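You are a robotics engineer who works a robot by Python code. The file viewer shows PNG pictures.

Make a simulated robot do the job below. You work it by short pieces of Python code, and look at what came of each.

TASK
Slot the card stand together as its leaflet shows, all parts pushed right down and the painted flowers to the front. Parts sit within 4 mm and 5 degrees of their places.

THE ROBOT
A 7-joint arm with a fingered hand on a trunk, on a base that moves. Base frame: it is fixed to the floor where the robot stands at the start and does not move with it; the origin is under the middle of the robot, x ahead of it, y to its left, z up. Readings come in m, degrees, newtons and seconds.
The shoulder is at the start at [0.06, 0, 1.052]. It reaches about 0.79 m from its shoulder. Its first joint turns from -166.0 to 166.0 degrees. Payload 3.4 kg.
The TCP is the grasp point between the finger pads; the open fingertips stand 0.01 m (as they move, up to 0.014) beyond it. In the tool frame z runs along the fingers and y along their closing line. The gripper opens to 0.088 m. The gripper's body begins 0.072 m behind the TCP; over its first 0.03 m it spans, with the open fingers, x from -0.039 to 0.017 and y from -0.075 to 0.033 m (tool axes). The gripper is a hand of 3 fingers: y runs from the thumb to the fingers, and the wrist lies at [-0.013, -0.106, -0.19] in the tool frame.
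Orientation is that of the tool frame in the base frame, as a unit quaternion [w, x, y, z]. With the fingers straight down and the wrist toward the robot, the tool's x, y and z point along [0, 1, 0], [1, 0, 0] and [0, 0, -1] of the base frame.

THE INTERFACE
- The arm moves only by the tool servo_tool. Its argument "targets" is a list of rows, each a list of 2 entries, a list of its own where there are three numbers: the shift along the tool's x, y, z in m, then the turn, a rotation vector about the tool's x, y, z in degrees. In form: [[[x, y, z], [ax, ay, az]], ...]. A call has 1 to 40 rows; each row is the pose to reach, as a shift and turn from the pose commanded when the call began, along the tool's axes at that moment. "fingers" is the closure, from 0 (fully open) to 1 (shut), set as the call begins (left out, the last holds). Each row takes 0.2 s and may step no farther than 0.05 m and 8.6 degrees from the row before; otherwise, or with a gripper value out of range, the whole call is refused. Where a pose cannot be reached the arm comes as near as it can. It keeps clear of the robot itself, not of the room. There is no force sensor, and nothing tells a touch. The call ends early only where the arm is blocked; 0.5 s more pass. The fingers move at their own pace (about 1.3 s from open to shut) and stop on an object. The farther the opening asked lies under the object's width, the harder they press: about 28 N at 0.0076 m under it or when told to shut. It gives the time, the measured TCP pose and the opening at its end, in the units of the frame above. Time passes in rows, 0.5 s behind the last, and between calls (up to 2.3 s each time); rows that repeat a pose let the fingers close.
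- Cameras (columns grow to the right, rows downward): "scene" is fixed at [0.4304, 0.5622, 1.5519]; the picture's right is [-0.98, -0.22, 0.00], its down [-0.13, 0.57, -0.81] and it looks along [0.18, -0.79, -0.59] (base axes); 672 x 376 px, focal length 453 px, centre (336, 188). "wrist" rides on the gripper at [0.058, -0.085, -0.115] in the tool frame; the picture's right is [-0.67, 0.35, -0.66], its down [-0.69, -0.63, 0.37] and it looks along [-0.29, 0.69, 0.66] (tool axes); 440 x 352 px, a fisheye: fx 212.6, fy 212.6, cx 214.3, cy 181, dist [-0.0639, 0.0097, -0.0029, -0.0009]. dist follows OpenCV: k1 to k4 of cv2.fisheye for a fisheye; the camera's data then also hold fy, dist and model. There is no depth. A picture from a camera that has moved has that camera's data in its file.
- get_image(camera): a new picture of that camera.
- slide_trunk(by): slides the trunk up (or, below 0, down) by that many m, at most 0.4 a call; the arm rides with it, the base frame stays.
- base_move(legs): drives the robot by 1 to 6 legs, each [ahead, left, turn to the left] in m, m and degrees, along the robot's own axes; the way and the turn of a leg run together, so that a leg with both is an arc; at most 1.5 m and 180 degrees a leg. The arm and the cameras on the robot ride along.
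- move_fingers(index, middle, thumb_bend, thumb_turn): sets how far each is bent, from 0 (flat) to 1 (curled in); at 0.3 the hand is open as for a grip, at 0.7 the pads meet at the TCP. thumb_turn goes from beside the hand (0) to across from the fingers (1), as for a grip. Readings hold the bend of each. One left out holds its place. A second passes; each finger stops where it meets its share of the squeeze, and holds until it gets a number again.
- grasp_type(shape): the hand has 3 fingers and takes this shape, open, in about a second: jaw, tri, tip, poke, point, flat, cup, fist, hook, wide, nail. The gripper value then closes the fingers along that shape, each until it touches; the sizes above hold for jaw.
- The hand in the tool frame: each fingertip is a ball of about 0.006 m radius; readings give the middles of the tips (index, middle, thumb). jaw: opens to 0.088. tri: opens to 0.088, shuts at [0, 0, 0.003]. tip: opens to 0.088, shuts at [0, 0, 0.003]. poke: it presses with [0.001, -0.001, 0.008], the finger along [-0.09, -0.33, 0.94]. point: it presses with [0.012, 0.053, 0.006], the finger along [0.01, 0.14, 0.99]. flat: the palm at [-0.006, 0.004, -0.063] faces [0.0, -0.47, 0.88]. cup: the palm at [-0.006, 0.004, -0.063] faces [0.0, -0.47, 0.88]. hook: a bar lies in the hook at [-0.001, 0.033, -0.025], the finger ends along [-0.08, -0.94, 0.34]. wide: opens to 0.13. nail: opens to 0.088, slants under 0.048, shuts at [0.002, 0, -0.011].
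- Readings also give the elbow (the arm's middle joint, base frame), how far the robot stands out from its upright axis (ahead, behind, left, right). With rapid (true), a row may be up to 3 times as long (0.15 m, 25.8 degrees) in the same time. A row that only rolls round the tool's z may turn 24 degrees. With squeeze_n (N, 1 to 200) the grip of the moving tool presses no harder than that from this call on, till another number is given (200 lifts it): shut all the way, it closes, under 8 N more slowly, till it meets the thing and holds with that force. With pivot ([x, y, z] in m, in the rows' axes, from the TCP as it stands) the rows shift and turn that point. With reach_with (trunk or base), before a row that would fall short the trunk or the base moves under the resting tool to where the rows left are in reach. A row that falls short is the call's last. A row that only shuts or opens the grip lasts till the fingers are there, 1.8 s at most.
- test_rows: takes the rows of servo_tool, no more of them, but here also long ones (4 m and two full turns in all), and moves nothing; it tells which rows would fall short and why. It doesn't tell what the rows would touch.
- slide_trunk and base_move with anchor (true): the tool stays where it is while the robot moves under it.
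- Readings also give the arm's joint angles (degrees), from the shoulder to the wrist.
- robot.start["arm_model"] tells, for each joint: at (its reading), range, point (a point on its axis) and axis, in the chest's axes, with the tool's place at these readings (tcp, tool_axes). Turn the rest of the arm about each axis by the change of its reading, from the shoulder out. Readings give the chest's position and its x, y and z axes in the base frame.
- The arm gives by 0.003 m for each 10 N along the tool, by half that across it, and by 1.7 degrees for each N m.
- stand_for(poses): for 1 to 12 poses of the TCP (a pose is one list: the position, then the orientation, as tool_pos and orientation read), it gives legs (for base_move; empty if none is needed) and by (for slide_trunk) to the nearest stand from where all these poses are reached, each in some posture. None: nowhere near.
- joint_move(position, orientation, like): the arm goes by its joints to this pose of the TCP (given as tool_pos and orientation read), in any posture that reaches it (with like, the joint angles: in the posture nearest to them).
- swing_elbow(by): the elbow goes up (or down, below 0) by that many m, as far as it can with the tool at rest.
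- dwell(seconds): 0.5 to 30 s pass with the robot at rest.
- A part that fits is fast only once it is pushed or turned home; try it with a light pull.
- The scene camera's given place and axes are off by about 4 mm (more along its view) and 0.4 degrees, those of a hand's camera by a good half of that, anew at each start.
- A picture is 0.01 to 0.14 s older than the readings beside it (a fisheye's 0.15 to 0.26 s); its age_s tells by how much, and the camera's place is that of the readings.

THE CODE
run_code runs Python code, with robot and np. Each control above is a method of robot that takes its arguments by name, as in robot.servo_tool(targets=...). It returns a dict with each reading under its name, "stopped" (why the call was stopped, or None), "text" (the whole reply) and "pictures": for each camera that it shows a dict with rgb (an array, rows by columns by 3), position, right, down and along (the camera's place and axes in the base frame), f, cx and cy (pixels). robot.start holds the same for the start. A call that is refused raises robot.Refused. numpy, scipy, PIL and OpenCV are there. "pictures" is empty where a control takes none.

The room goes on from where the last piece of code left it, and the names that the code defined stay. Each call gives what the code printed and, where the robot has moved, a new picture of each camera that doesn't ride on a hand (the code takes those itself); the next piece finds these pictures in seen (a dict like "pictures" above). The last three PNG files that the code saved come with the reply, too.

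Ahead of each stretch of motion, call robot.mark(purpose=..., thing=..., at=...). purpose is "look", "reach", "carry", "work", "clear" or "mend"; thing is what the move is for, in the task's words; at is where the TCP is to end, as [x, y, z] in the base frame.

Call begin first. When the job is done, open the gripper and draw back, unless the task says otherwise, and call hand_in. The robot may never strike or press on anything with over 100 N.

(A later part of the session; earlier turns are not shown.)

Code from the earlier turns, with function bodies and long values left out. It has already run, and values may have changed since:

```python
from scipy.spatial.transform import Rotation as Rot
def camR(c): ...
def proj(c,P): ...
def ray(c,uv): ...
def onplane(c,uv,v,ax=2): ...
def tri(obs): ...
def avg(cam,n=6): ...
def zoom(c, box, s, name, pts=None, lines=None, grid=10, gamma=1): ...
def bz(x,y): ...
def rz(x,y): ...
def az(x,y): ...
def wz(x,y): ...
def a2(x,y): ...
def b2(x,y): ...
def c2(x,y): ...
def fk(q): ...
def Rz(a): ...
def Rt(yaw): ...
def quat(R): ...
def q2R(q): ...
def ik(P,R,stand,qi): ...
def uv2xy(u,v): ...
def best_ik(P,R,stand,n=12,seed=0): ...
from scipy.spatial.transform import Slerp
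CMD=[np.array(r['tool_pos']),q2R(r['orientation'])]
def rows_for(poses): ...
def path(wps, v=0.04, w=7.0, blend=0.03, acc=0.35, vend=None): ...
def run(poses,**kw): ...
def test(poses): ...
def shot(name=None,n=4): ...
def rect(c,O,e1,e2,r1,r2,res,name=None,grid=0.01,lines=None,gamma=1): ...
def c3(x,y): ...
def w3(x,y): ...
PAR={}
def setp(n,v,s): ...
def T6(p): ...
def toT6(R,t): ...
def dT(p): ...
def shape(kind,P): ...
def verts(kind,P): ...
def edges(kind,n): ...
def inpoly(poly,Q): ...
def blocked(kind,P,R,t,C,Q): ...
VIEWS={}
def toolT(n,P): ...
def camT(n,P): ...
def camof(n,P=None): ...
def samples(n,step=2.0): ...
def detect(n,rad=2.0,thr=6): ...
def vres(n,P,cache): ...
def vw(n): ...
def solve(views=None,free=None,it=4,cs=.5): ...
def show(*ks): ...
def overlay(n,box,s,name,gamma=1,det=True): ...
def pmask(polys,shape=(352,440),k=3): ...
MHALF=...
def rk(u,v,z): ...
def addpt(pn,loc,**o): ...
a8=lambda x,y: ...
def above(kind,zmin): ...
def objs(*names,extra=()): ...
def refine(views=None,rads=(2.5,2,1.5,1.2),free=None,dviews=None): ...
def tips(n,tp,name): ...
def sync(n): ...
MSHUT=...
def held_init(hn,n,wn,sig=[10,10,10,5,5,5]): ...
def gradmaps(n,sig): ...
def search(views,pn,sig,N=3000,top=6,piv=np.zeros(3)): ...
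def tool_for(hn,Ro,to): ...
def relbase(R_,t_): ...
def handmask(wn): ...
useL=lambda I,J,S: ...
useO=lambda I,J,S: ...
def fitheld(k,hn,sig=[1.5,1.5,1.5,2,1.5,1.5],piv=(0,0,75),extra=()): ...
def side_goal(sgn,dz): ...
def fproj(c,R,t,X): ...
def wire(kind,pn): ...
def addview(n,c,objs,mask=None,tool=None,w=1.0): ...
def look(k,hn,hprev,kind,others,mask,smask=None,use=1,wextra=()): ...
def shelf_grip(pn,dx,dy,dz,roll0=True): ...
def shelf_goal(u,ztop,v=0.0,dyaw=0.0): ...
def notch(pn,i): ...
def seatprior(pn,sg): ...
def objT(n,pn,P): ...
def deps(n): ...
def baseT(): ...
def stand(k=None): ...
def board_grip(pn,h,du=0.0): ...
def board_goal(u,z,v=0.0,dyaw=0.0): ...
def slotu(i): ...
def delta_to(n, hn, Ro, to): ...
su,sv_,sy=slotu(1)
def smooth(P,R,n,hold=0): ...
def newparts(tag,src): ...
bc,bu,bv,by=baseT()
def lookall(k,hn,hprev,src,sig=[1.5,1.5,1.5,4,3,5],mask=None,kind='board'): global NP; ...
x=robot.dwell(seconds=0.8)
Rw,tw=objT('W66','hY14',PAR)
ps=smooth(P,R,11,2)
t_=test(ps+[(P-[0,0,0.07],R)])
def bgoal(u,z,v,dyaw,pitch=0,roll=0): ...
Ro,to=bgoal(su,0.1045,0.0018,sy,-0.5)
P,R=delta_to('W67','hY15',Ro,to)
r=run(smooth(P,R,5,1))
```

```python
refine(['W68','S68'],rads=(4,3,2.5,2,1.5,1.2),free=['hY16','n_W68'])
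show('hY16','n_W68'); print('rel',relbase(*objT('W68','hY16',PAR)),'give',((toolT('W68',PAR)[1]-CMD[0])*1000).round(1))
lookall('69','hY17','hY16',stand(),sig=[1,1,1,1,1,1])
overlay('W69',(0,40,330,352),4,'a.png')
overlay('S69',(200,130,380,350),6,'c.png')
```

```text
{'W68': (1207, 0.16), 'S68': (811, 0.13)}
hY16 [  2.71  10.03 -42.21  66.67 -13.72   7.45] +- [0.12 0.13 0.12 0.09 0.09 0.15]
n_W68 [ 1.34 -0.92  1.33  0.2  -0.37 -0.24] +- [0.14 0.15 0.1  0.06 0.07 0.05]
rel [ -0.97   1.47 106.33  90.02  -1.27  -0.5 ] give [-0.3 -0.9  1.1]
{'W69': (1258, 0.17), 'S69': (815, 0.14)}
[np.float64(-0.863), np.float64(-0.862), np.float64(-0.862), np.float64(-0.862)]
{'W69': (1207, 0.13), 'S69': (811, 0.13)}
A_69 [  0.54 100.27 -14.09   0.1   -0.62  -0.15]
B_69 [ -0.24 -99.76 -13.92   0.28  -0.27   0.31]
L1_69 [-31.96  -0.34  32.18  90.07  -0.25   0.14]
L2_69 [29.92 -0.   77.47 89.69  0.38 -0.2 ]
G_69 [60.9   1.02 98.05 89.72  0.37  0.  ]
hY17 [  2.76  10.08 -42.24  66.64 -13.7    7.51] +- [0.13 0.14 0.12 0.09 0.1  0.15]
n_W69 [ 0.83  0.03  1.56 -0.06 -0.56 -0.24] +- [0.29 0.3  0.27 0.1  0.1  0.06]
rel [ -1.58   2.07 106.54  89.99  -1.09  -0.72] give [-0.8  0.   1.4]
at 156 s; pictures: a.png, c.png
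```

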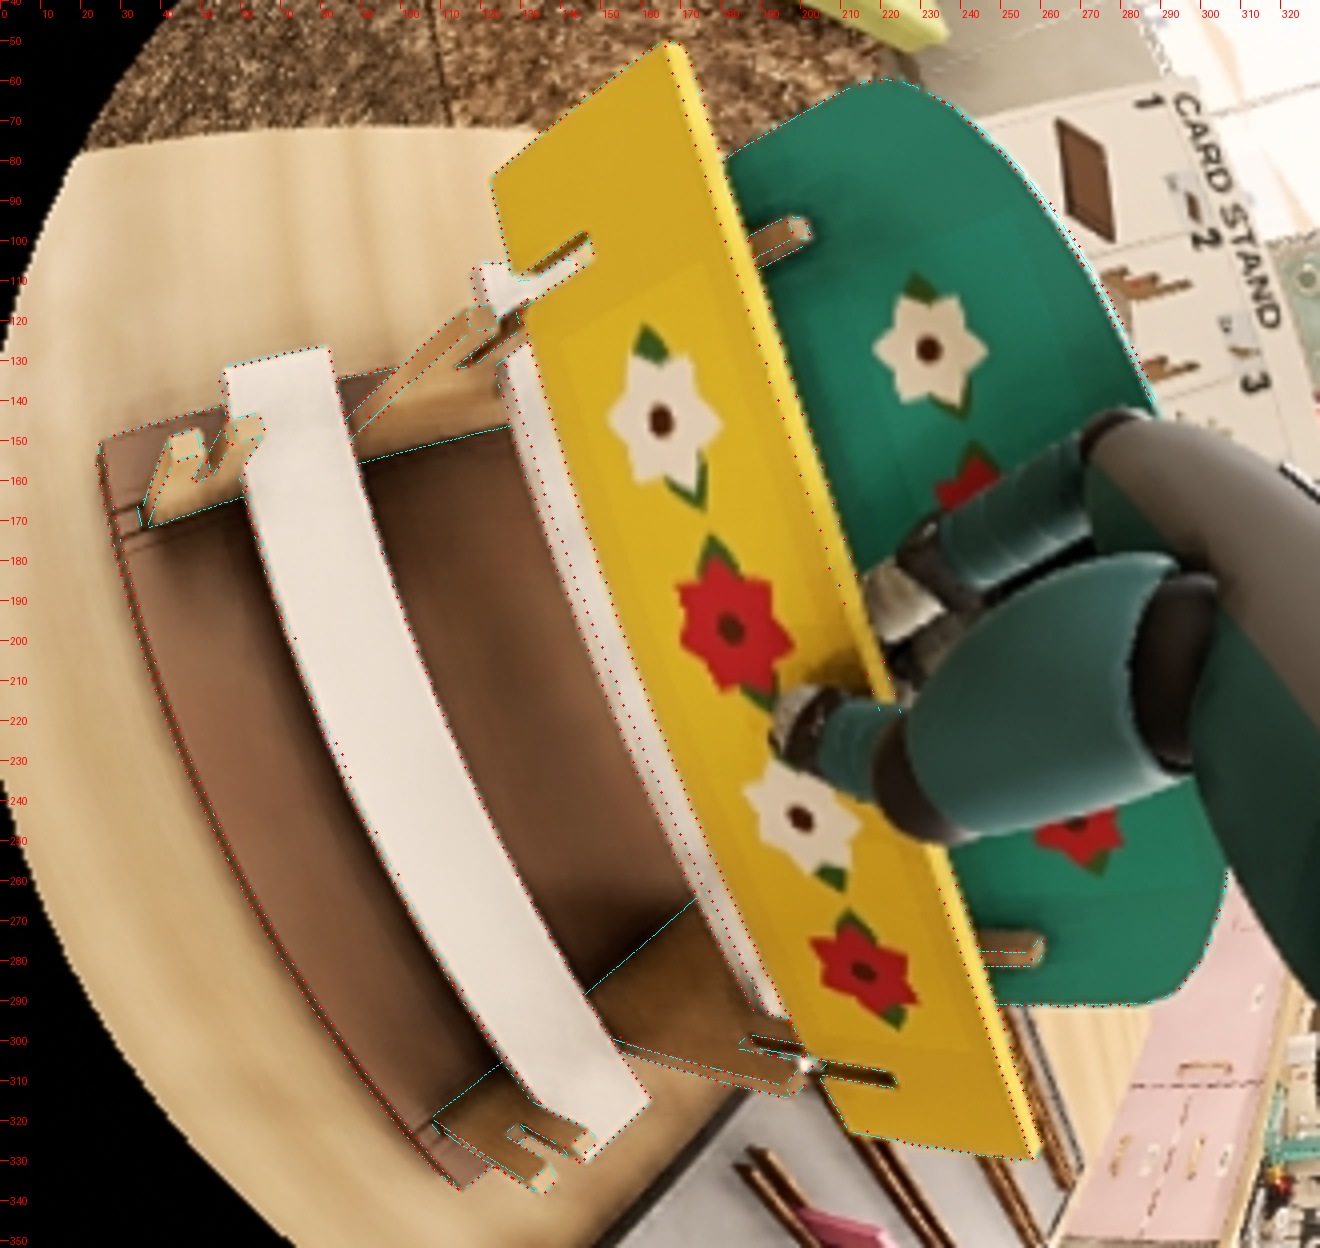

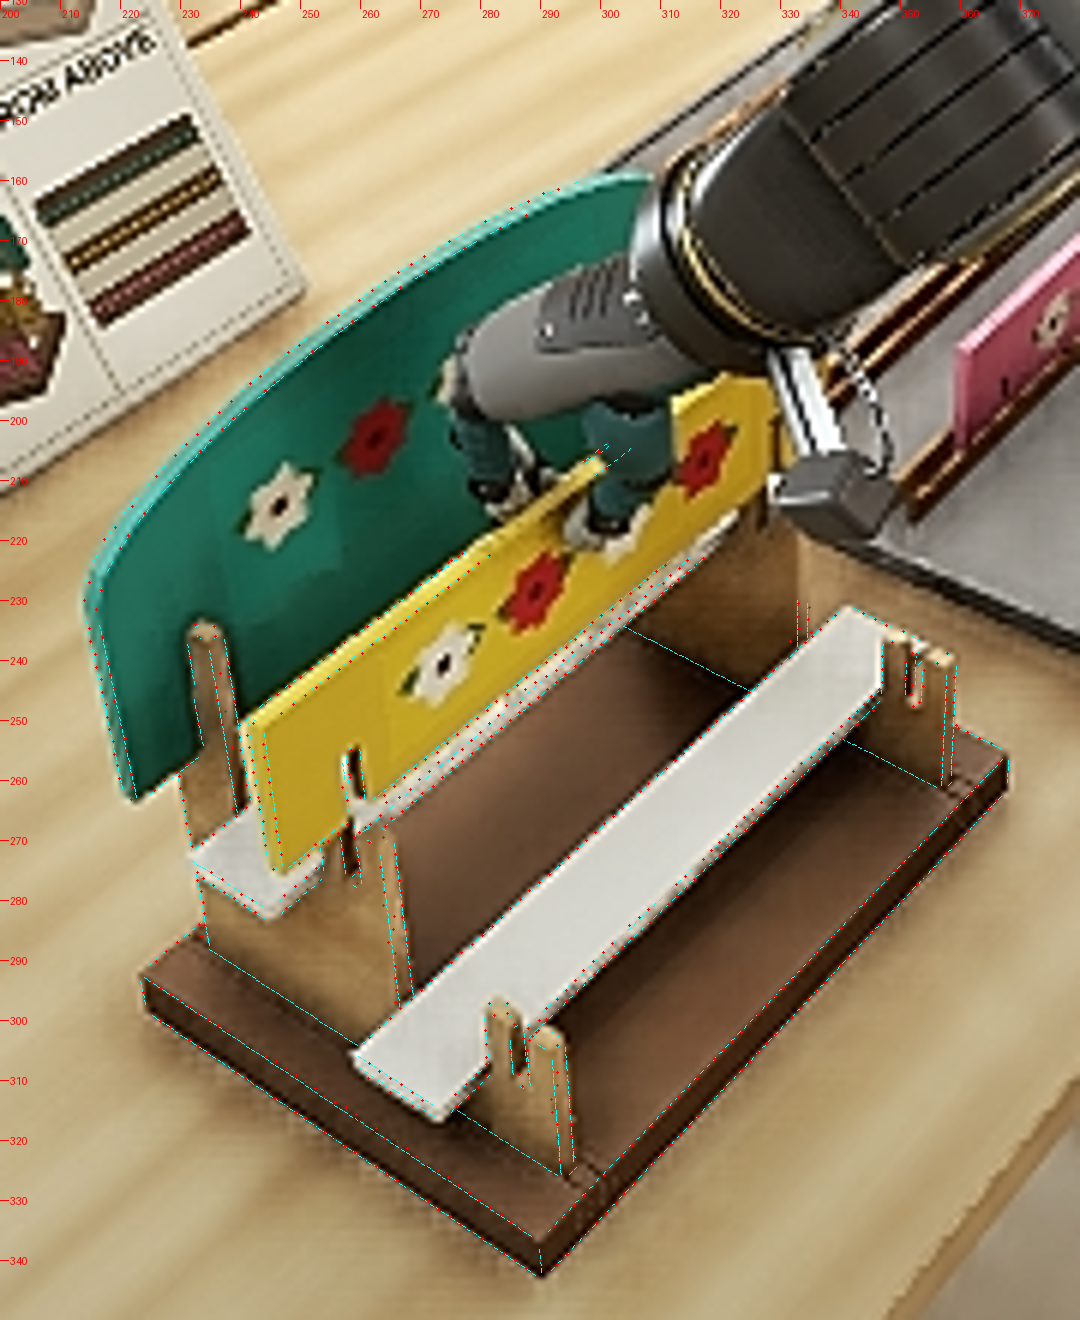

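```python
Ro1,to1=bgoal(su,0.0965,0.0016,sy,-0.5); P1,R1=delta_to('W68','hY16',Ro1,to1)
Ro,to=bgoal(su,0.081,0.0003,sy,0); P,R=delta_to('W68','hY16',Ro,to)
print(P1-CMD[0],P-CMD[0],np.degrees(Rot.from_matrix(R@CMD[1].T).as_rotvec()))
ps=path([(P1,R1),(P,R)],v=0.005,w=2,blend=0.003,acc=0.4)
robot.mark(purpose='carry',thing='yellow board',at=list(map(float,P)))
r=run(ps); print(r['bend'],r['fingertips'])
def fit2(k,hn,sig=[1.5,1.5,1.5,3,2,2],piv=(0,0,43),extra=()):
    refine(['W'+k,'S'+k],rads=(3,2),free=['n_W'+k])
    search(['W'+k,'S'+k],hn,sig,piv=np.array(piv),N=1500,top=4)
    refine(['W'+k,'S'+k],rads=(3,2.5,2,1.5,1.2),free=[hn,'n_W'+k,*extra])
    show(hn,'n_W'+k,*extra); print('rel',relbase(*objT('W'+k,hn,PAR)),'give',((toolT('W'+k,PAR)[1]-CMD[0])*1000).round(1))
look('70','hY18','hY16','board',stand(),MSHUT); fit2('70','hY18')
overlay('W70',(0,40,330,352),4,'a.png')
```

```text
[ 0.0013  0.0002 -0.0098] [ 0.001  -0.0006 -0.0253] [-0.9571  0.9776 -0.156 ]
t 157.8 n 7 pos [0.6337, -0.0425, 1.0032] err mm [ 1.  -0.7  1.4] deg [-0.18 -0.32  0.21] open 0.0027 stopped None q [-12.2, 24.2, 41.6, 105.7, -69.5, 45.7, 67.0] chest z 1.1018
[0.57, 0.66, 0.74, 1.0] [[0.004, 0.016, 0.0052], [-0.0096, 0.0101, 0.0043], [0.0017, -0.0008, -0.0001]]
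{'W70': (1194, 0.25), 'S70': (722, 0.13)}
[np.float64(-0.857), np.float64(-0.857), np.float64(-0.855), np.float64(-0.854)]
{'W70': (1166, 0.15), 'S70': (723, 0.12)}
hY18 [  2.06  10.92 -41.9   66.16 -13.71   9.02] +- [0.13 0.13 0.13 0.08 0.08 0.15]
n_W70 [ 1.16 -0.14 -0.01  0.08 -0.25 -0.03] +- [0.09 0.1  0.1  0.06 0.05 0.04]
rel [-0.75  1.45 81.56 89.67  0.19  1.8 ] give [ 0.6 -0.6  1.7]
at 158 s; pictures: scene, a.png
```

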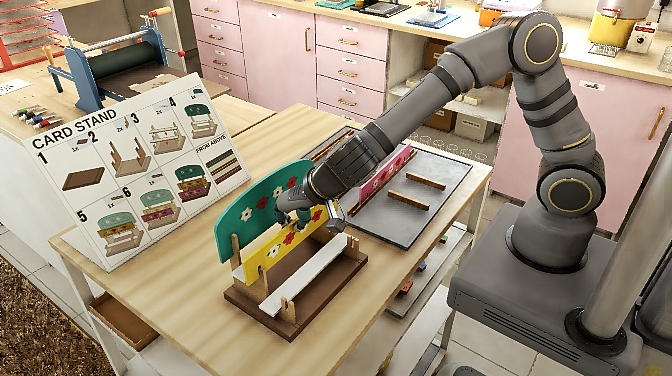

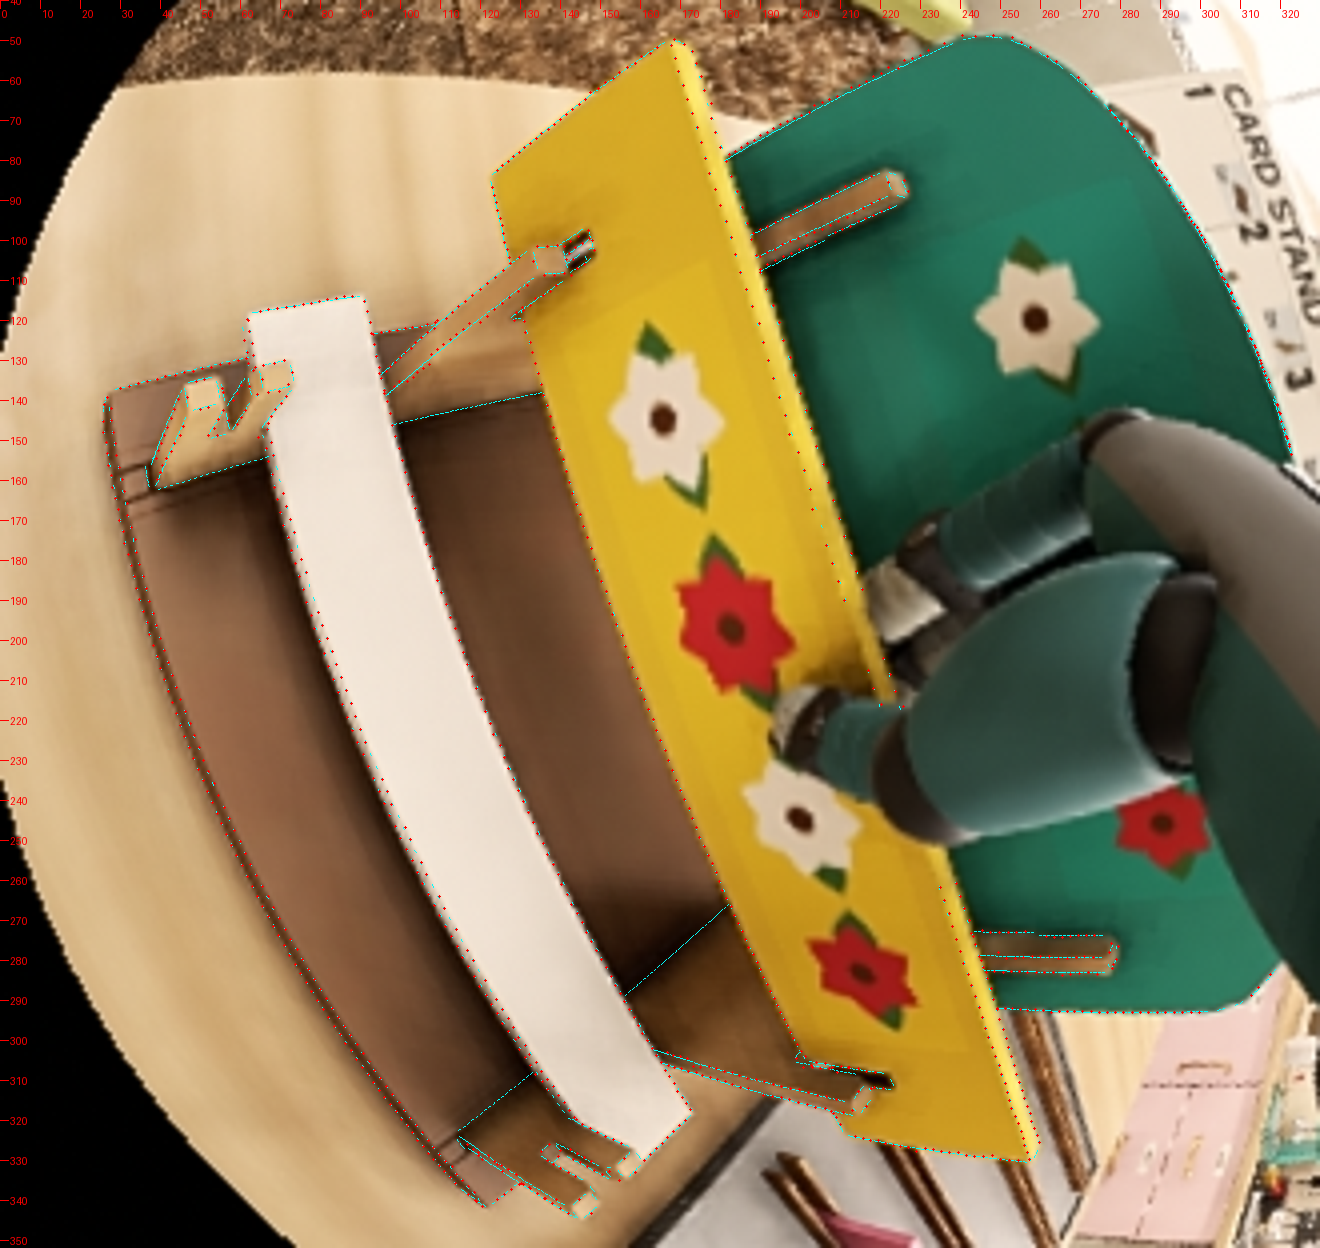

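```python
d=-0.0016*bv-0.0006*bu
ps=[(CMD[0]+d+[0,0,-0.002],CMD[1]),(CMD[0]+d+[0,0,-0.0045],CMD[1]),(CMD[0]+d+[0,0,-0.007],CMD[1]),(CMD[0]+d+[0,0,-0.010],CMD[1])]
robot.mark(purpose='work',thing='yellow board',at=list(map(float,ps[-1][0])))
r=run(ps); print(r['bend'],r['fingertips'])
look('71','hY19','hY18','board',stand(),MSHUT); fit2('71','hY19')
overlay('W71',(0,40,330,352),4,'a.png')
```

```text
t 158.9 n 4 pos [0.6315, -0.0429, 0.991] err mm [ 0.   0.1 -0.8] deg [-0.18 -0.14  0.35] open 0.0027 stopped None q [-12.8, 24.9, 40.6, 106.7, -71.3, 44.9, 69.0] chest z 1.1017
[0.57, 0.66, 0.74, 1.0] [[0.004, 0.016, 0.0052], [-0.0096, 0.0101, 0.0043], [0.0017, -0.0008, -0.0001]]
{'W71': (1274, 0.23), 'S71': (737, 0.14)}
[np.float64(-0.826), np.float64(-0.824), np.float64(-0.823), np.float64(-0.823)]
{'W71': (1262, 0.16), 'S71': (730, 0.13)}
hY19 [  2.71  11.27 -42.19  66.05 -14.41   8.63] +- [0.13 0.15 0.13 0.08 0.08 0.15]
n_W71 [ 0.35 -1.03  0.45  0.06  0.01 -0.05] +- [0.07 0.09 0.07 0.05 0.05 0.04]
rel [-0.81  0.36 70.96 89.63 -0.42  1.64] give [ 0.9 -0.6  1.4]
at 159 s; pictures: scene, a.png
```

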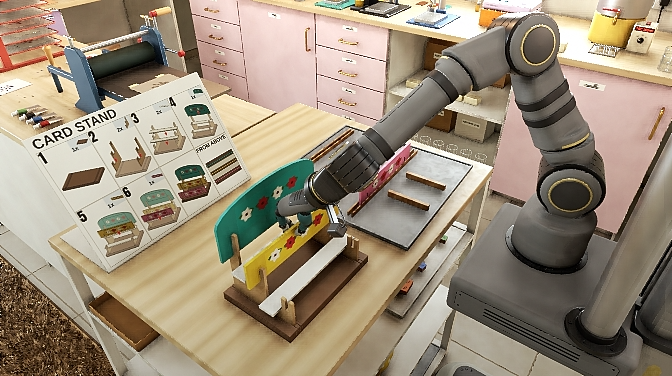

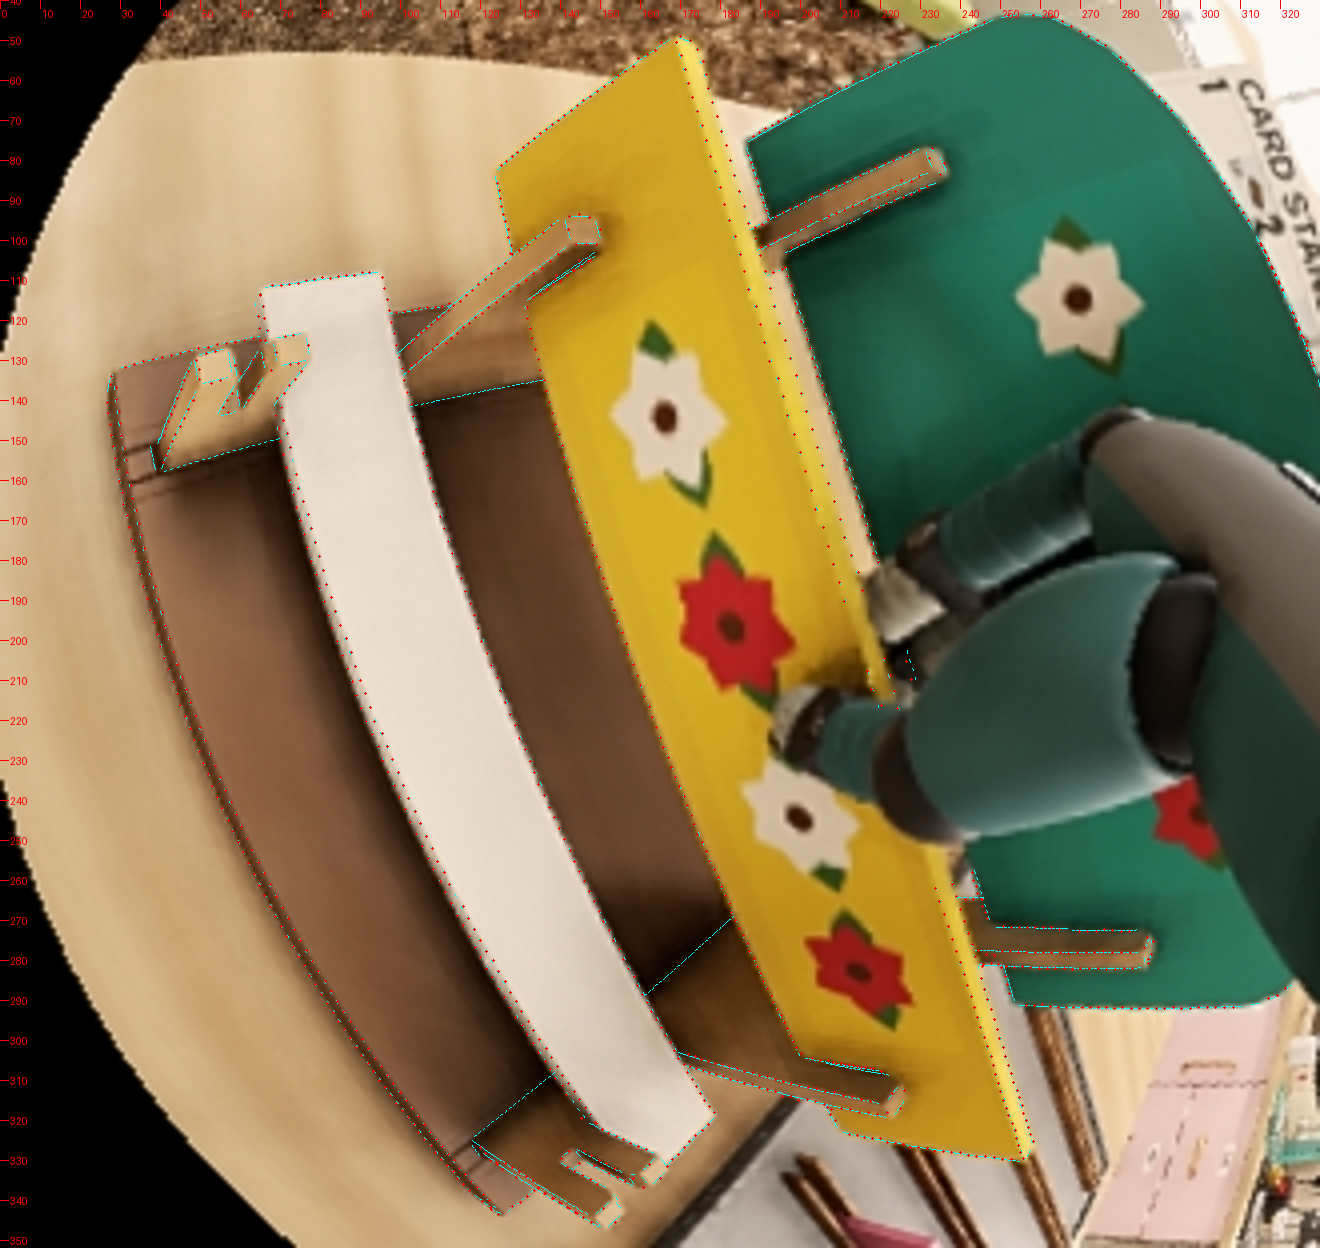

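```python
C71=CMD[0].copy()
ps=[(C71-0.0004*bu+[0,0,-z],CMD[1]) for z in (0.003,0.008,0.013,0.017,0.020,0.023,0.0255)]
robot.mark(purpose='work',thing='yellow board',at=list(map(float,ps[-1][0])))
r=run(ps); print(r['bend'],r['fingertips'])
look('72','hY20','hY19','board',stand(),MSHUT); fit2('72','hY20',sig=[1.5,1.5,3,2,2,2])
overlay('W72',(0,40,330,352),4,'a.png')
```

```text
t 160.8 n 7 pos [0.6311, -0.0422, 0.9683] err mm [0.  0.6 2. ] deg [-0.2  -0.31  0.29] open 0.0025 stopped None q [-13.7, 28.1, 39.9, 108.0, -77.3, 44.3, 74.8] chest z 1.1022
[0.57, 0.66, 0.74, 1.0] [[0.004, 0.016, 0.0052], [-0.0096, 0.0101, 0.0043], [0.0022, -0.0008, -0.0002]]
{'W72': (1313, 0.23), 'S72': (715, 0.15)}
[np.float64(-0.858), np.float64(-0.858), np.float64(-0.857), np.float64(-0.857)]
{'W72': (1349, 0.17), 'S72': (705, 0.11)}
hY20 [  4.     9.35 -38.21  66.11 -13.85   6.87] +- [0.12 0.13 0.12 0.07 0.08 0.14]
n_W72 [ 0.11 -0.66  1.14  0.09  0.07 -0.12] +- [0.05 0.06 0.07 0.04 0.04 0.03]
rel [-0.27  0.18 51.18 89.66  0.13 -0.32] give [ 0.3 -0.3  2.8]
at 161 s; pictures: scene, a.png
```

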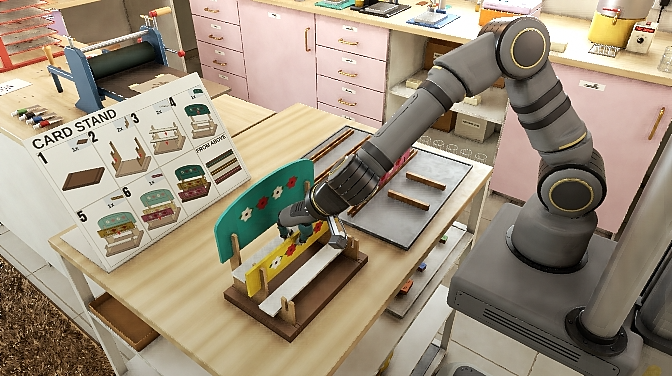

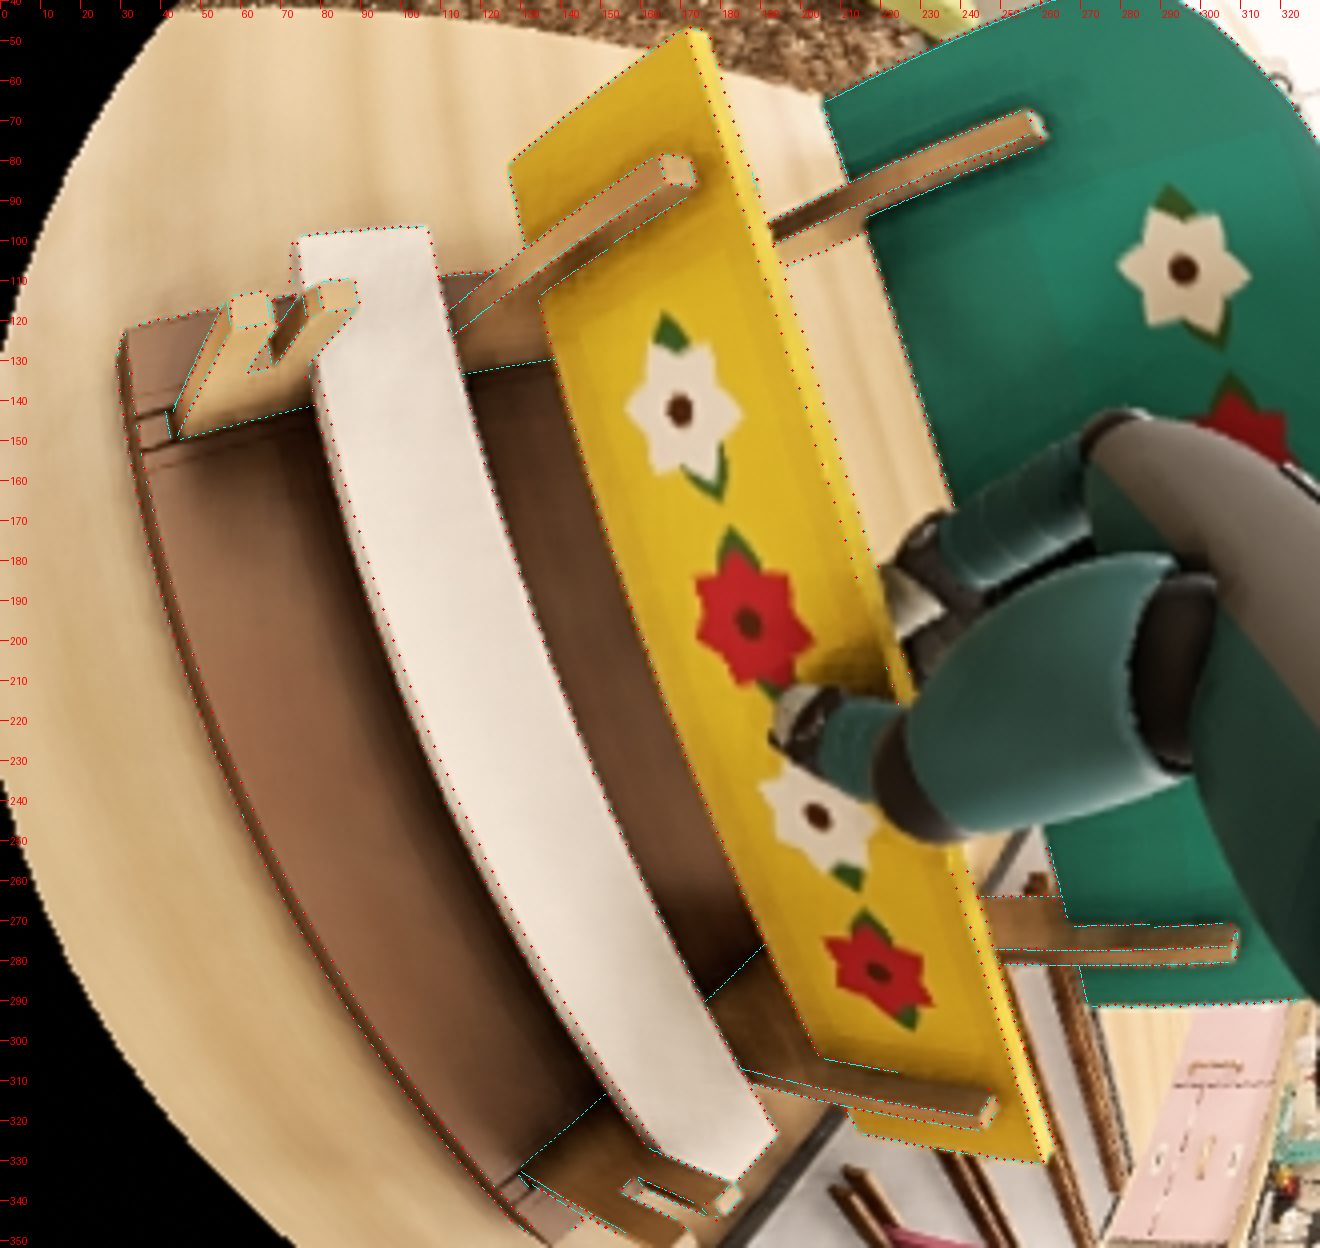

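```python
C72=CMD[0].copy()
ps=[(C72+[0,0,z],CMD[1]) for z in (0.003,0.006)]
robot.mark(purpose='work',thing='yellow board',at=list(map(float,ps[-1][0])))
r=run(ps); print(r['bend'],r['fingertips'])
look('73','hY21','hY20','board',stand(),MSHUT); fit2('73','hY21',sig=[1.5,1.5,3,2,2,2])
overlay('W73',(0,40,330,352),4,'a.png')
```

```text
t 161.6 n 2 pos [0.6315, -0.0421, 0.9721] err mm [ 0.4  0.7 -0.2] deg [-0.18 -0.14  0.35] open 0.0029 stopped None q [-13.4, 27.7, 40.2, 107.8, -76.2, 44.5, 73.8] chest z 1.1021
[0.57, 0.66, 0.74, 1.0] [[0.004, 0.016, 0.0052], [-0.0096, 0.0101, 0.0043], [0.0022, -0.0008, -0.0002]]
{'W73': (1341, 0.23), 'S73': (720, 0.14)}
[np.float64(-0.861), np.float64(-0.858), np.float64(-0.857), np.float64(-0.857)]
{'W73': (1340, 0.18), 'S73': (711, 0.11)}
hY21 [  4.61   9.63 -37.95  66.01 -14.59   6.54] +- [0.12 0.13 0.12 0.07 0.08 0.14]
n_W73 [ 0.77 -0.55 -1.31  0.19  0.08 -0.1 ] +- [0.05 0.07 0.07 0.04 0.04 0.04]
rel [ 0.25  0.6  52.59 89.62 -0.64 -0.45] give [ 0.5 -0.5 -2. ]
at 162 s; pictures: scene, a.png
```

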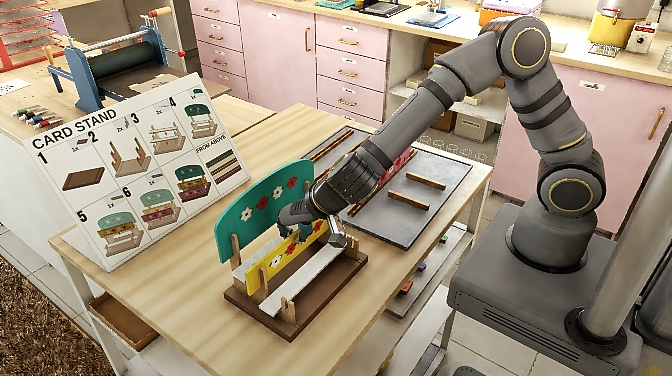

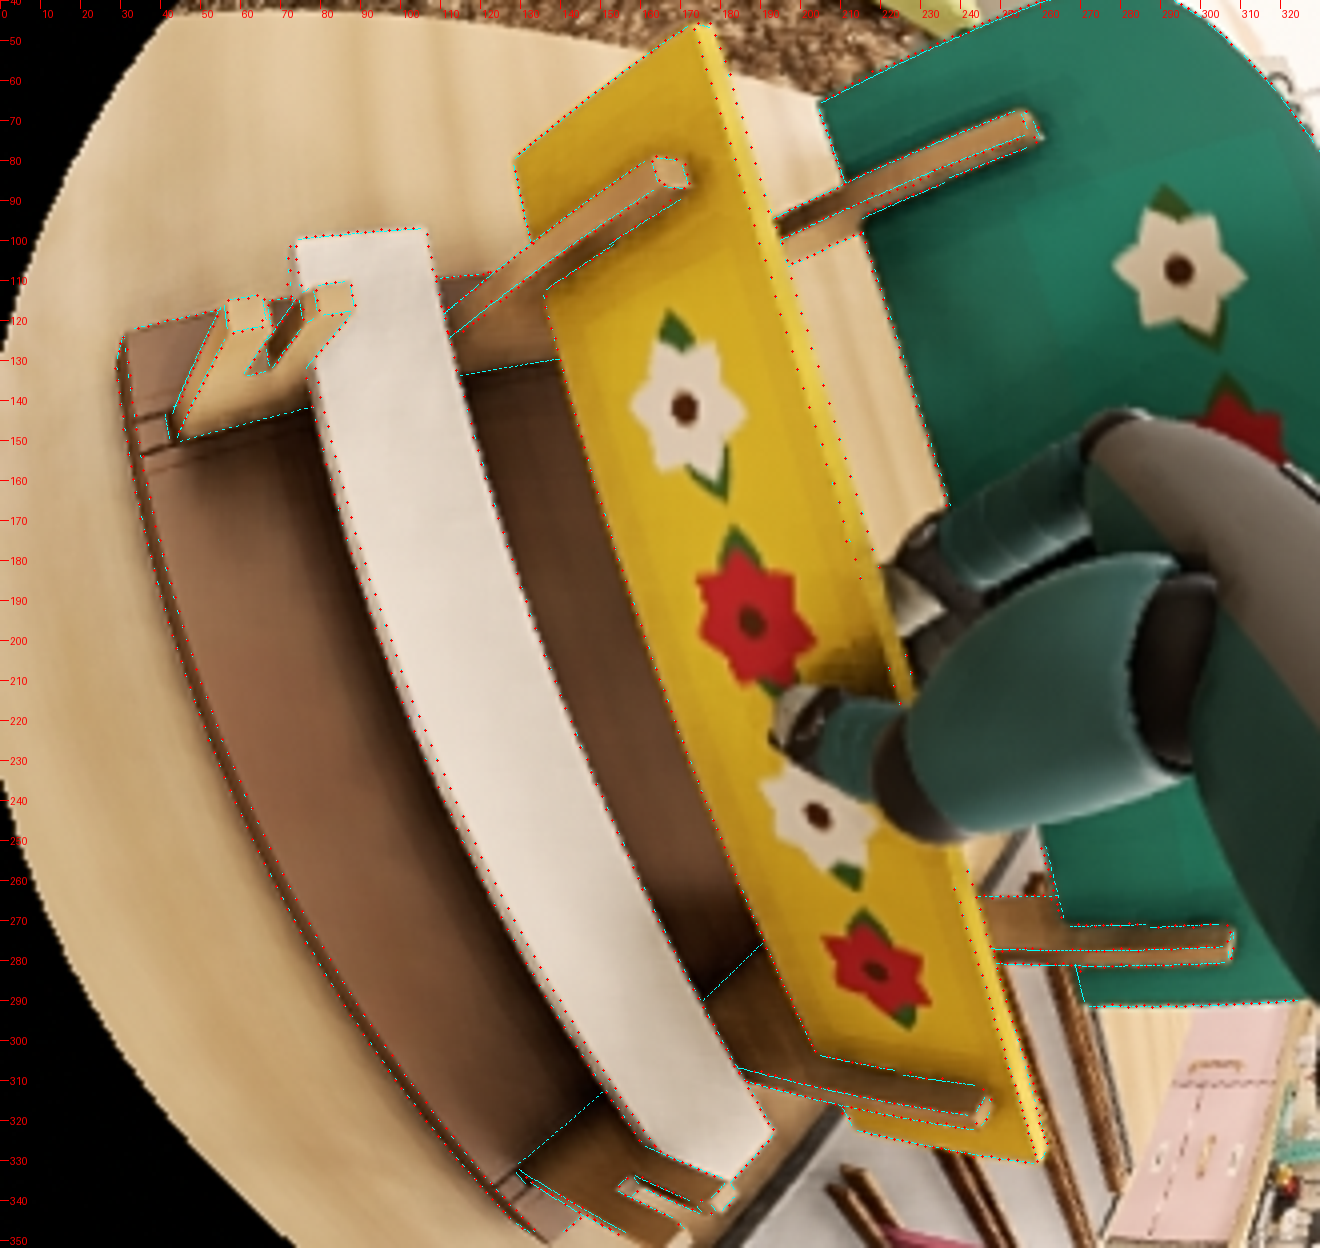

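```python
for n in VIEWS:
    if n[0]!='W': continue
    hs=[o[1] for o in VIEWS[n]['objs'] if o[1].startswith('h')] if 'objs' in VIEWS[n] else None
    if hs and (hs[0][:2] in('hA','hB','hG','hS','hT') or n in('W70','W71','W72','W73')):
        try:
            c=VIEWS[n]['c']; print(n,hs[0],c['r']['time_s'],relbase(*objT(n,hs[0],PAR)),'cmdz',round(c['cmd'][0][2]*1000,1),'give z',round((toolT(n,PAR)[1]-c['cmd'][0])[2]*1000,1),'inhand z',PAR[hs[0]][2].round(1))
        except Exception as e: print(n,e)
print(VIEWS['W73'].keys())
```

```text
W4 hA0 12.4 [ 176.92 -297.94  -12.38  -87.31    0.4     3.78] cmdz 943.0 give z 0.5 inhand z -77.2
W5 hA1 17.7 [-4.99 96.62 48.26  2.39  2.43 -1.33] cmdz 1001.3 give z 2.5 inhand z -76.9
W6 hA2 19.1 [-0.37 98.36  5.67  0.19  0.34 -0.41] cmdz 960.4 give z 1.7 inhand z -77.6
W7 hA3 20.7 [-0.81 98.91 -8.82 -0.14  0.54  0.45] cmdz 946.7 give z 0.6 inhand z -77.2
W8 hA4 21.8 [ -0.16  98.85 -14.49  -0.1    0.13   0.58] cmdz 936.7 give z 4.2 inhand z -76.6
W9 hA5 22.5 [ -0.16  98.91 -14.53  -0.01   0.25   0.61] cmdz 932.7 give z 7.7 inhand z -76.1
W10 hA6 23.3 [ -0.35  99.11 -14.05  -0.08   0.25   1.04] cmdz 943.7 give z -1.9 inhand z -77.0
W12 hB0 35.1 [ 184.71 -479.43  -11.92   92.9     0.06   -3.63] cmdz 942.0 give z -1.0 inhand z -74.3
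W13 hB1 40.4 [ -3.43 -93.86  30.36   6.48  -0.98   2.63] cmdz 983.4 give z 0.1 inhand z -74.6
W14 hB2 42.1 [  -1.96 -101.44    6.08   -7.38    1.7    -1.08] cmdz 958.2 give z 1.0 inhand z -74.3
W15 hB3 42.1 [  -1.94 -101.44    6.09   -7.39    1.69   -1.09] cmdz 958.2 give z 1.0 inhand z -74.3
W16 hB4 43.4 [   0.55 -100.39    3.03    0.35    0.12    0.19] cmdz 957.0 give z -0.7 inhand z -74.4
W17 hB5 44.8 [  -0.14 -100.84   -7.12    0.13   -0.34   -0.29] cmdz 944.2 give z 2.1 inhand z -74.5
W18 hB6 46.2 [  -0.65 -100.64  -14.26    0.1    -0.12    0.67] cmdz 931.2 give z 6.9 inhand z -73.4
W19 hB7 47.2 [  -0.57 -101.02  -14.27    0.17   -0.08   -0.15] cmdz 939.7 give z -0.6 inhand z -74.5
W21 hS0 56.3 [ -64.09 -464.37    9.56   91.4    -4.81    0.1 ] cmdz 887.7 give z 0.4 inhand z -0.1
W22 hS1 60.9 [-35.65  -1.43  72.08  92.5    1.63  -1.22] cmdz 953.5 give z -3.3 inhand z 0.4
W23 hS2 62.2 [-32.14  -1.47  65.57  89.92   0.35  -0.3 ] cmdz 944.3 give z -0.5 inhand z 0.3
W24 hS3 63.6 [-30.69   0.33  50.16  89.84   0.29   0.1 ] cmdz 927.4 give z 1.1 inhand z 0.2
W25 hS4 65.0 [-31.93  -0.55  31.72  89.77   0.11  -0.05] cmdz 906.9 give z 2.6 inhand z 0.8
W29 hT0 74.9 [  -1.41 -450.09   10.6    86.1    -4.68    4.61] cmdz 887.5 give z -0.8 inhand z 2.4
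W30 hT1 77.2 [ -22.06 -452.56   17.83   88.61    2.47    6.63] cmdz 896.7 give z -0.4 inhand z 0.1
W32 hT2 81.1 [ -43.55 -461.34    9.81   91.49   -4.89   -0.98] cmdz 887.3 give z 0.6 inhand z -0.0
W33 hT3 86.8 [ 21.6   -1.98 128.16  95.13   0.93  -1.03] cmdz 1006.8 give z -0.3 inhand z 0.3
W34 hT4 88.2 [ 29.26  -1.99 114.04  90.66   0.23   0.2 ] cmdz 990.4 give z 2.0 inhand z 0.3
W35 hT5 90.1 [31.04  0.03 91.5  89.66  0.18 -0.38] cmdz 972.4 give z -2.3 inhand z 0.1
W36 hT6 91.5 [30.35 -0.77 77.21 89.73  0.14  0.04] cmdz 954.4 give z 0.6 inhand z 0.9
W38 hG0 101.2 [ 249.52 -383.84  -10.6    91.52    1.61    1.04] cmdz 960.7 give z 0.6 inhand z -93.4
W39 hG1 105.5 [ 57.91   2.28 170.31  88.49  -1.31   3.52] cmdz 1140.7 give z 1.2 inhand z -92.9
W40 hG2 107.9 [ 60.82  -1.25 150.31  89.81   0.64   0.18] cmdz 1121.6 give z 0.3 inhand z -92.6
W41 hG3 109.9 [ 61.71  -1.02 125.49  89.75   0.04   0.  ] cmdz 1097.6 give z -0.6 inhand z -92.6
W42 hG4 111.6 [ 63.55  -0.09 117.89  89.19  -2.57  -1.24] cmdz 1081.6 give z 6.5 inhand z -91.3
W43 hG5 112.8 [ 61.61  -0.24 125.15  88.37  -0.31  -0.32] cmdz 1097.6 give z -1.3 inhand z -92.3
W44 hG6 113.5 [ 61.99  -0.49 125.26  89.05  -0.09  -0.41] cmdz 1094.7 give z 1.7 inhand z -92.2
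W45 hG7 114.4 [ 62.07  -2.04 122.61  89.77   0.64  -0.01] cmdz 1091.7 give z 2.4 inhand z -92.6
W46 hG8 115.3 [ 62.19  -0.59 121.48  89.72   0.56  -0.06] cmdz 1091.7 give z 1.4 inhand z -92.7
W47 hG9 116.6 [ 62.16   0.21 113.53  89.8    0.01  -0.06] cmdz 1083.7 give z 1.2 inhand z -92.5
W48 hG10 118.6 [62.27 -0.49 97.4  89.82  0.3  -0.42] cmdz 1061.2 give z 6.6 inhand z -91.5
W49 hG11 119.4 [62.1  -0.43 97.39 89.78  0.34  0.03] cmdz 1057.7 give z 9.9 inhand z -91.2
W50 hG12 120.3 [62.29 -0.44 97.46 89.77  0.38 -0.38] cmdz 1068.2 give z 0.2 inhand z -92.1
W70 hY18 157.8 [-0.75  1.45 81.56 89.67  0.19  1.8 ] cmdz 1001.8 give z 1.7 inhand z -41.9
W71 hY19 158.9 [-0.81  0.36 70.96 89.63 -0.42  1.64] cmdz 991.8 give z 1.4 inhand z -42.2
W72 hY20 160.8 [-0.27  0.18 51.18 89.66  0.13 -0.32] cmdz 966.3 give z 2.8 inhand z -38.2
W73 hY21 161.6 [ 0.25  0.6  52.59 89.62 -0.64 -0.45] cmdz 972.3 give z -2.0 inhand z -38.0
dict_keys(['c', 'objs', 'mask', 'tool', 'w', 'obs', 'pts', 'T'])
at 162 s; pictures: none, as the robot has not moved
```

```python
print(relbase(np.eye(3),toolT('W73',PAR)[1]),relbase(np.eye(3),CMD[0]))
P1=CMD[0]+0.0065*bu+[0,0,0.001]
Pg=bc+(su+0.0012)*bu+0.001*bv+[0,0,0.0955]; Rg=Rt(by+sy)
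ps=[(CMD[0]+0.003*bu,CMD[1]),(P1,CMD[1])]
sl=Slerp([0,1],Rot.from_matrix([CMD[1],Rg]))
for a in (0.12,0.36,0.64,0.88,1.0): ps.append((P1+(Pg-P1)*a,sl(a).as_matrix()))
t_=test(ps+[(Pg-[0,0,0.01],Rg)])
if t_['text'].startswith('every'):
    robot.mark(purpose='mend',thing='yellow board',at=list(map(float,Pg)))
    r=run(ps,fingers=0.8); print(r['bend'],r['fingertips'])
    setp('Y2',toT6(*board_goal(su,0.0512,sv_,sy)),[2,2,2,1,1,1])
    W=shot(); S=avg('scene',4); ob=stand()+[('board','Y2',1)]
    addview('W74',W,ob,MHALF); addview('S74',S,ob,handmask('W74'),tool='W74')
    refine(['W74','S74'],rads=(4,3,2,1.5,1.2),free=['Y2','n_W74','k3'])
    show('k3'); print('Y',relbase(*T6(PAR['Y2'])),'tcp',relbase(np.eye(3),toolT('W74',PAR)[1]))
    overlay('W74',(0,40,330,352),4,'a.png')
```

```text
[-4.84 -0.58 91.67 23.95  0.    0.  ] [-5.52 -0.29 93.64 23.95  0.    0.  ]
every row is in reach
fingertips at the last pose, as now bent (base frame): [[0.654, -0.047, 0.957], [0.643, -0.058, 0.959], [0.638, -0.043, 0.963]]
t 163.5 n 7 pos [0.6372, -0.0449, 0.9742] err mm [-0.4 -0.6  0.1] deg [-0.23 -0.28  0.17] open 0.0162 stopped None q [-13.1, 27.4, 38.2, 106.0, -69.4, 44.9, 93.9] chest z 1.1022
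[0.62, 0.61, 0.62, 1.0] [[0.0041, 0.015, 0.0036], [-0.0094, 0.0152, 0.0043], [0.0002, -0.0163, 0.003]]
{'W74': (1235, 0.18), 'S74': (782, 0.11)}
k3 [0.32 0.29 0.03] +- [0.08 0.11 0.05]
Y [ 0.5   0.07 51.08 89.68  0.19 -0.43] tcp [ 1.57  0.57 94.52 23.89  0.    0.  ]
at 163 s; pictures: scene, a.png
```

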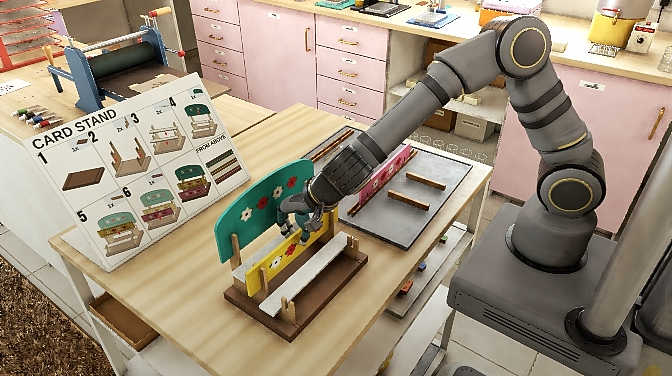

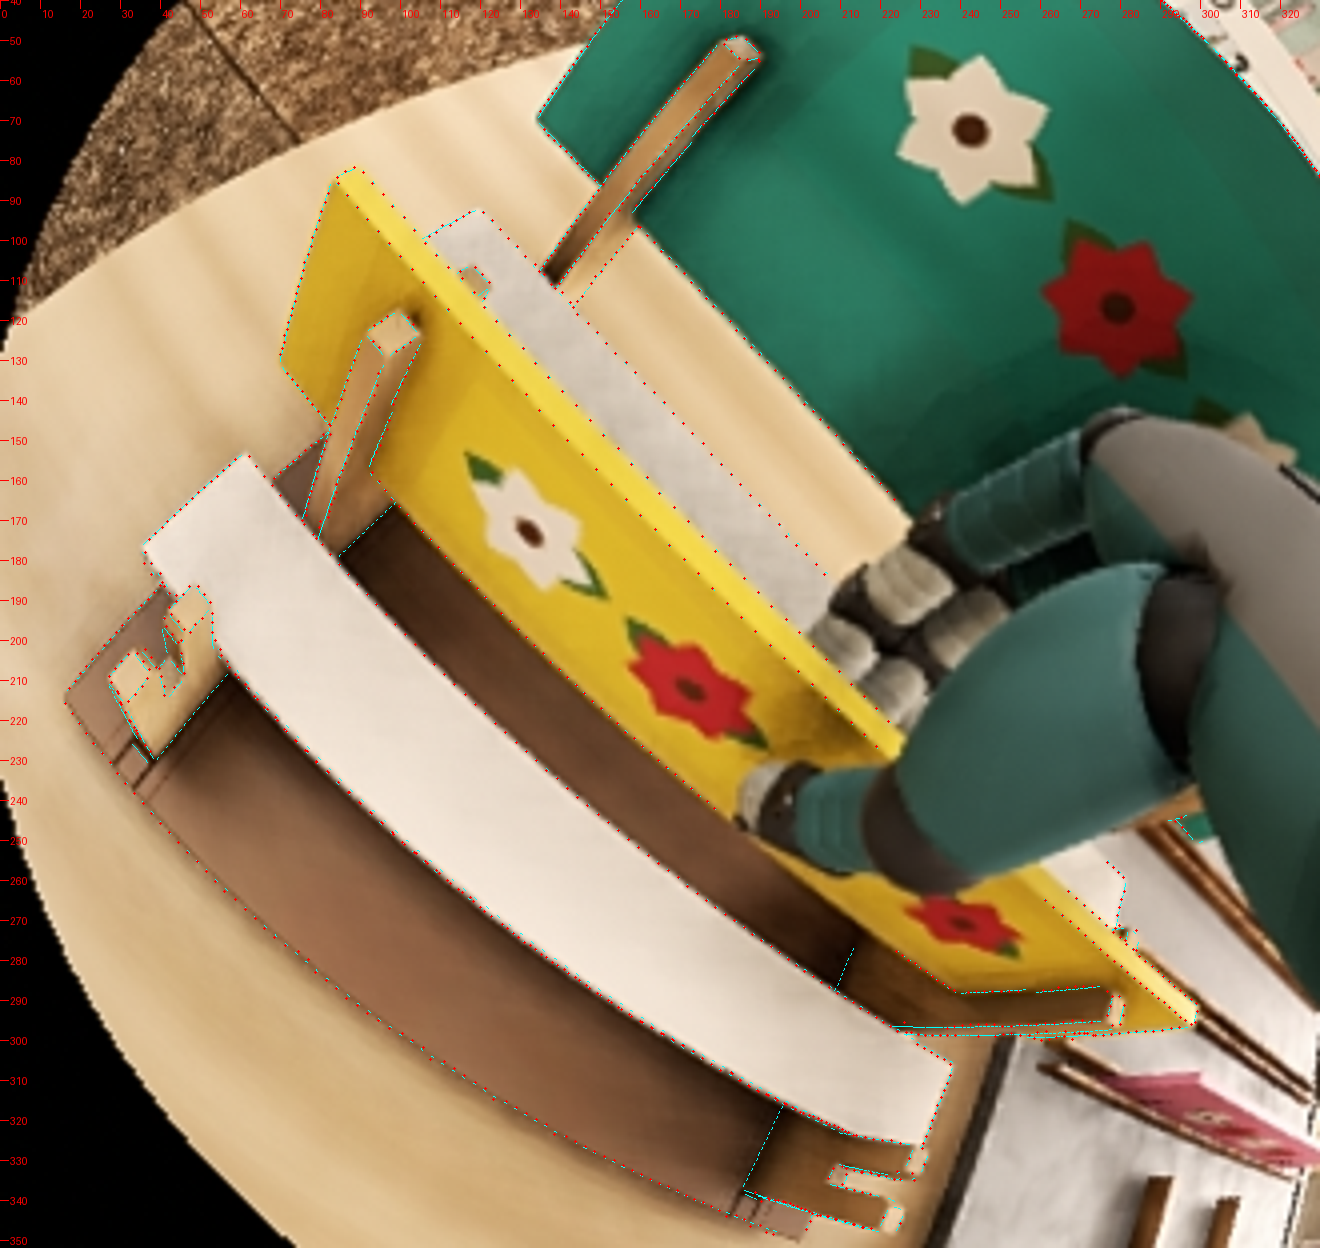

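```python
C74=CMD[0].copy()
ps=[(C74,CMD[1])]+[(C74+[0,0,-z],CMD[1]) for z in (0.002,0.005,0.008,0.0095)]
robot.mark(purpose='work',thing='yellow board',at=list(map(float,ps[-1][0])))
r=run(ps,fingers=1.0,squeeze_n=200); print(r['bend'],r['fingertips'])
def lookw(k,parts,free,mask=None,rads=(4,3,2,1.5,1.2)):
    W=shot(); S=avg('scene',4); ob=stand()+parts
    addview('W'+k,W,ob,MSHUT if mask is None else mask); addview('S'+k,S,ob,handmask('W'+k),tool='W'+k)
    refine(['W'+k,'S'+k],rads=rads,free=list(free)+['n_W'+k])
    for p_ in parts: print(p_[1],relbase(*T6(PAR[p_[1]])))
    print('tcp',relbase(np.eye(3),toolT('W'+k,PAR)[1])[:3],'give',((toolT('W'+k,PAR)[1]-CMD[0])*1000).round(1))
setp('Y3',PAR['Y2'],[2,2,2,1,1,1]); lookw('75',[('board','Y3',1)],['Y3'])
```

```text
t 165.6 n 5 pos [0.6364, -0.0452, 0.9708] err mm [-1.2 -0.9  6.2] deg [-0.17 -0.79  0.26] open 0.0004 stopped None q [-13.6, 27.8, 37.7, 106.2, -70.5, 44.6, 94.9] chest z 1.1012
[0.7, 0.7, 0.69, 1.0] [[0.0054, 0.0044, 0.003], [-0.0044, 0.006, 0.0022], [0.0001, -0.0054, 0.0016]]
{'W75': (1233, 0.18), 'S75': (782, 0.14)}
Y3 [ 0.17  0.61 50.72 89.56  0.2   0.04]
tcp [ 1.52 -0.77 92.09] give [-0.2 -1.8  6.1]
at 166 s; pictures: scene
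```

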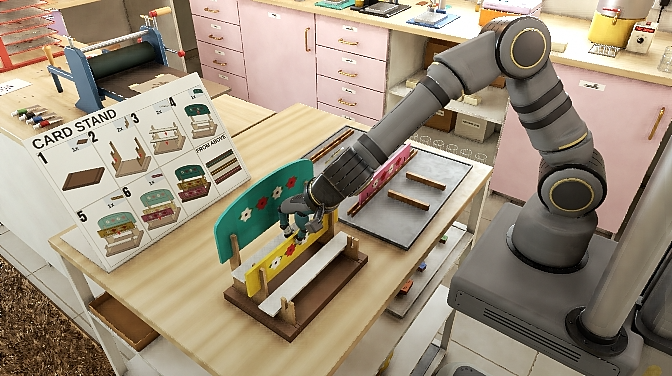

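```python
C75=CMD[0].copy()
ps=[(C75+[0,0,z],CMD[1]) for z in (0.004,0.008,0.0108)]
robot.mark(purpose='work',thing='yellow board',at=list(map(float,ps[-1][0])))
r=run(ps); print(r['bend'],r['fingertips'])
setp('Y4',PAR['Y2'],[3,3,3,1,1,1]); lookw('76',[('board','Y4',1)],['Y4'],rads=(6,5,4,3,2,1.5,1.2))
overlay('W76',(0,40,330,352),4,'a.png')
```

```text
t 166.7 n 3 pos [0.638, -0.0443, 0.9752] err mm [ 0.4  0.  -0.2] deg [-0.26 -0.44  0.42] open 0.0 stopped None q [-13.2, 27.2, 38.1, 105.8, -69.1, 44.9, 93.4] chest z 1.1016
[0.7, 0.7, 0.69, 1.0] [[0.0042, 0.0048, 0.0039], [-0.0115, 0.006, 0.003], [0.0004, -0.0073, 0.0018]]
{'W76': (1277, 0.17), 'S76': (786, 0.12)}
Y4 [-0.78 -0.01 52.4  89.58  0.96  1.27]
tcp [ 1.62  0.31 94.36] give [ 0.3 -0.9 -2.4]
at 167 s; pictures: scene, a.png
```

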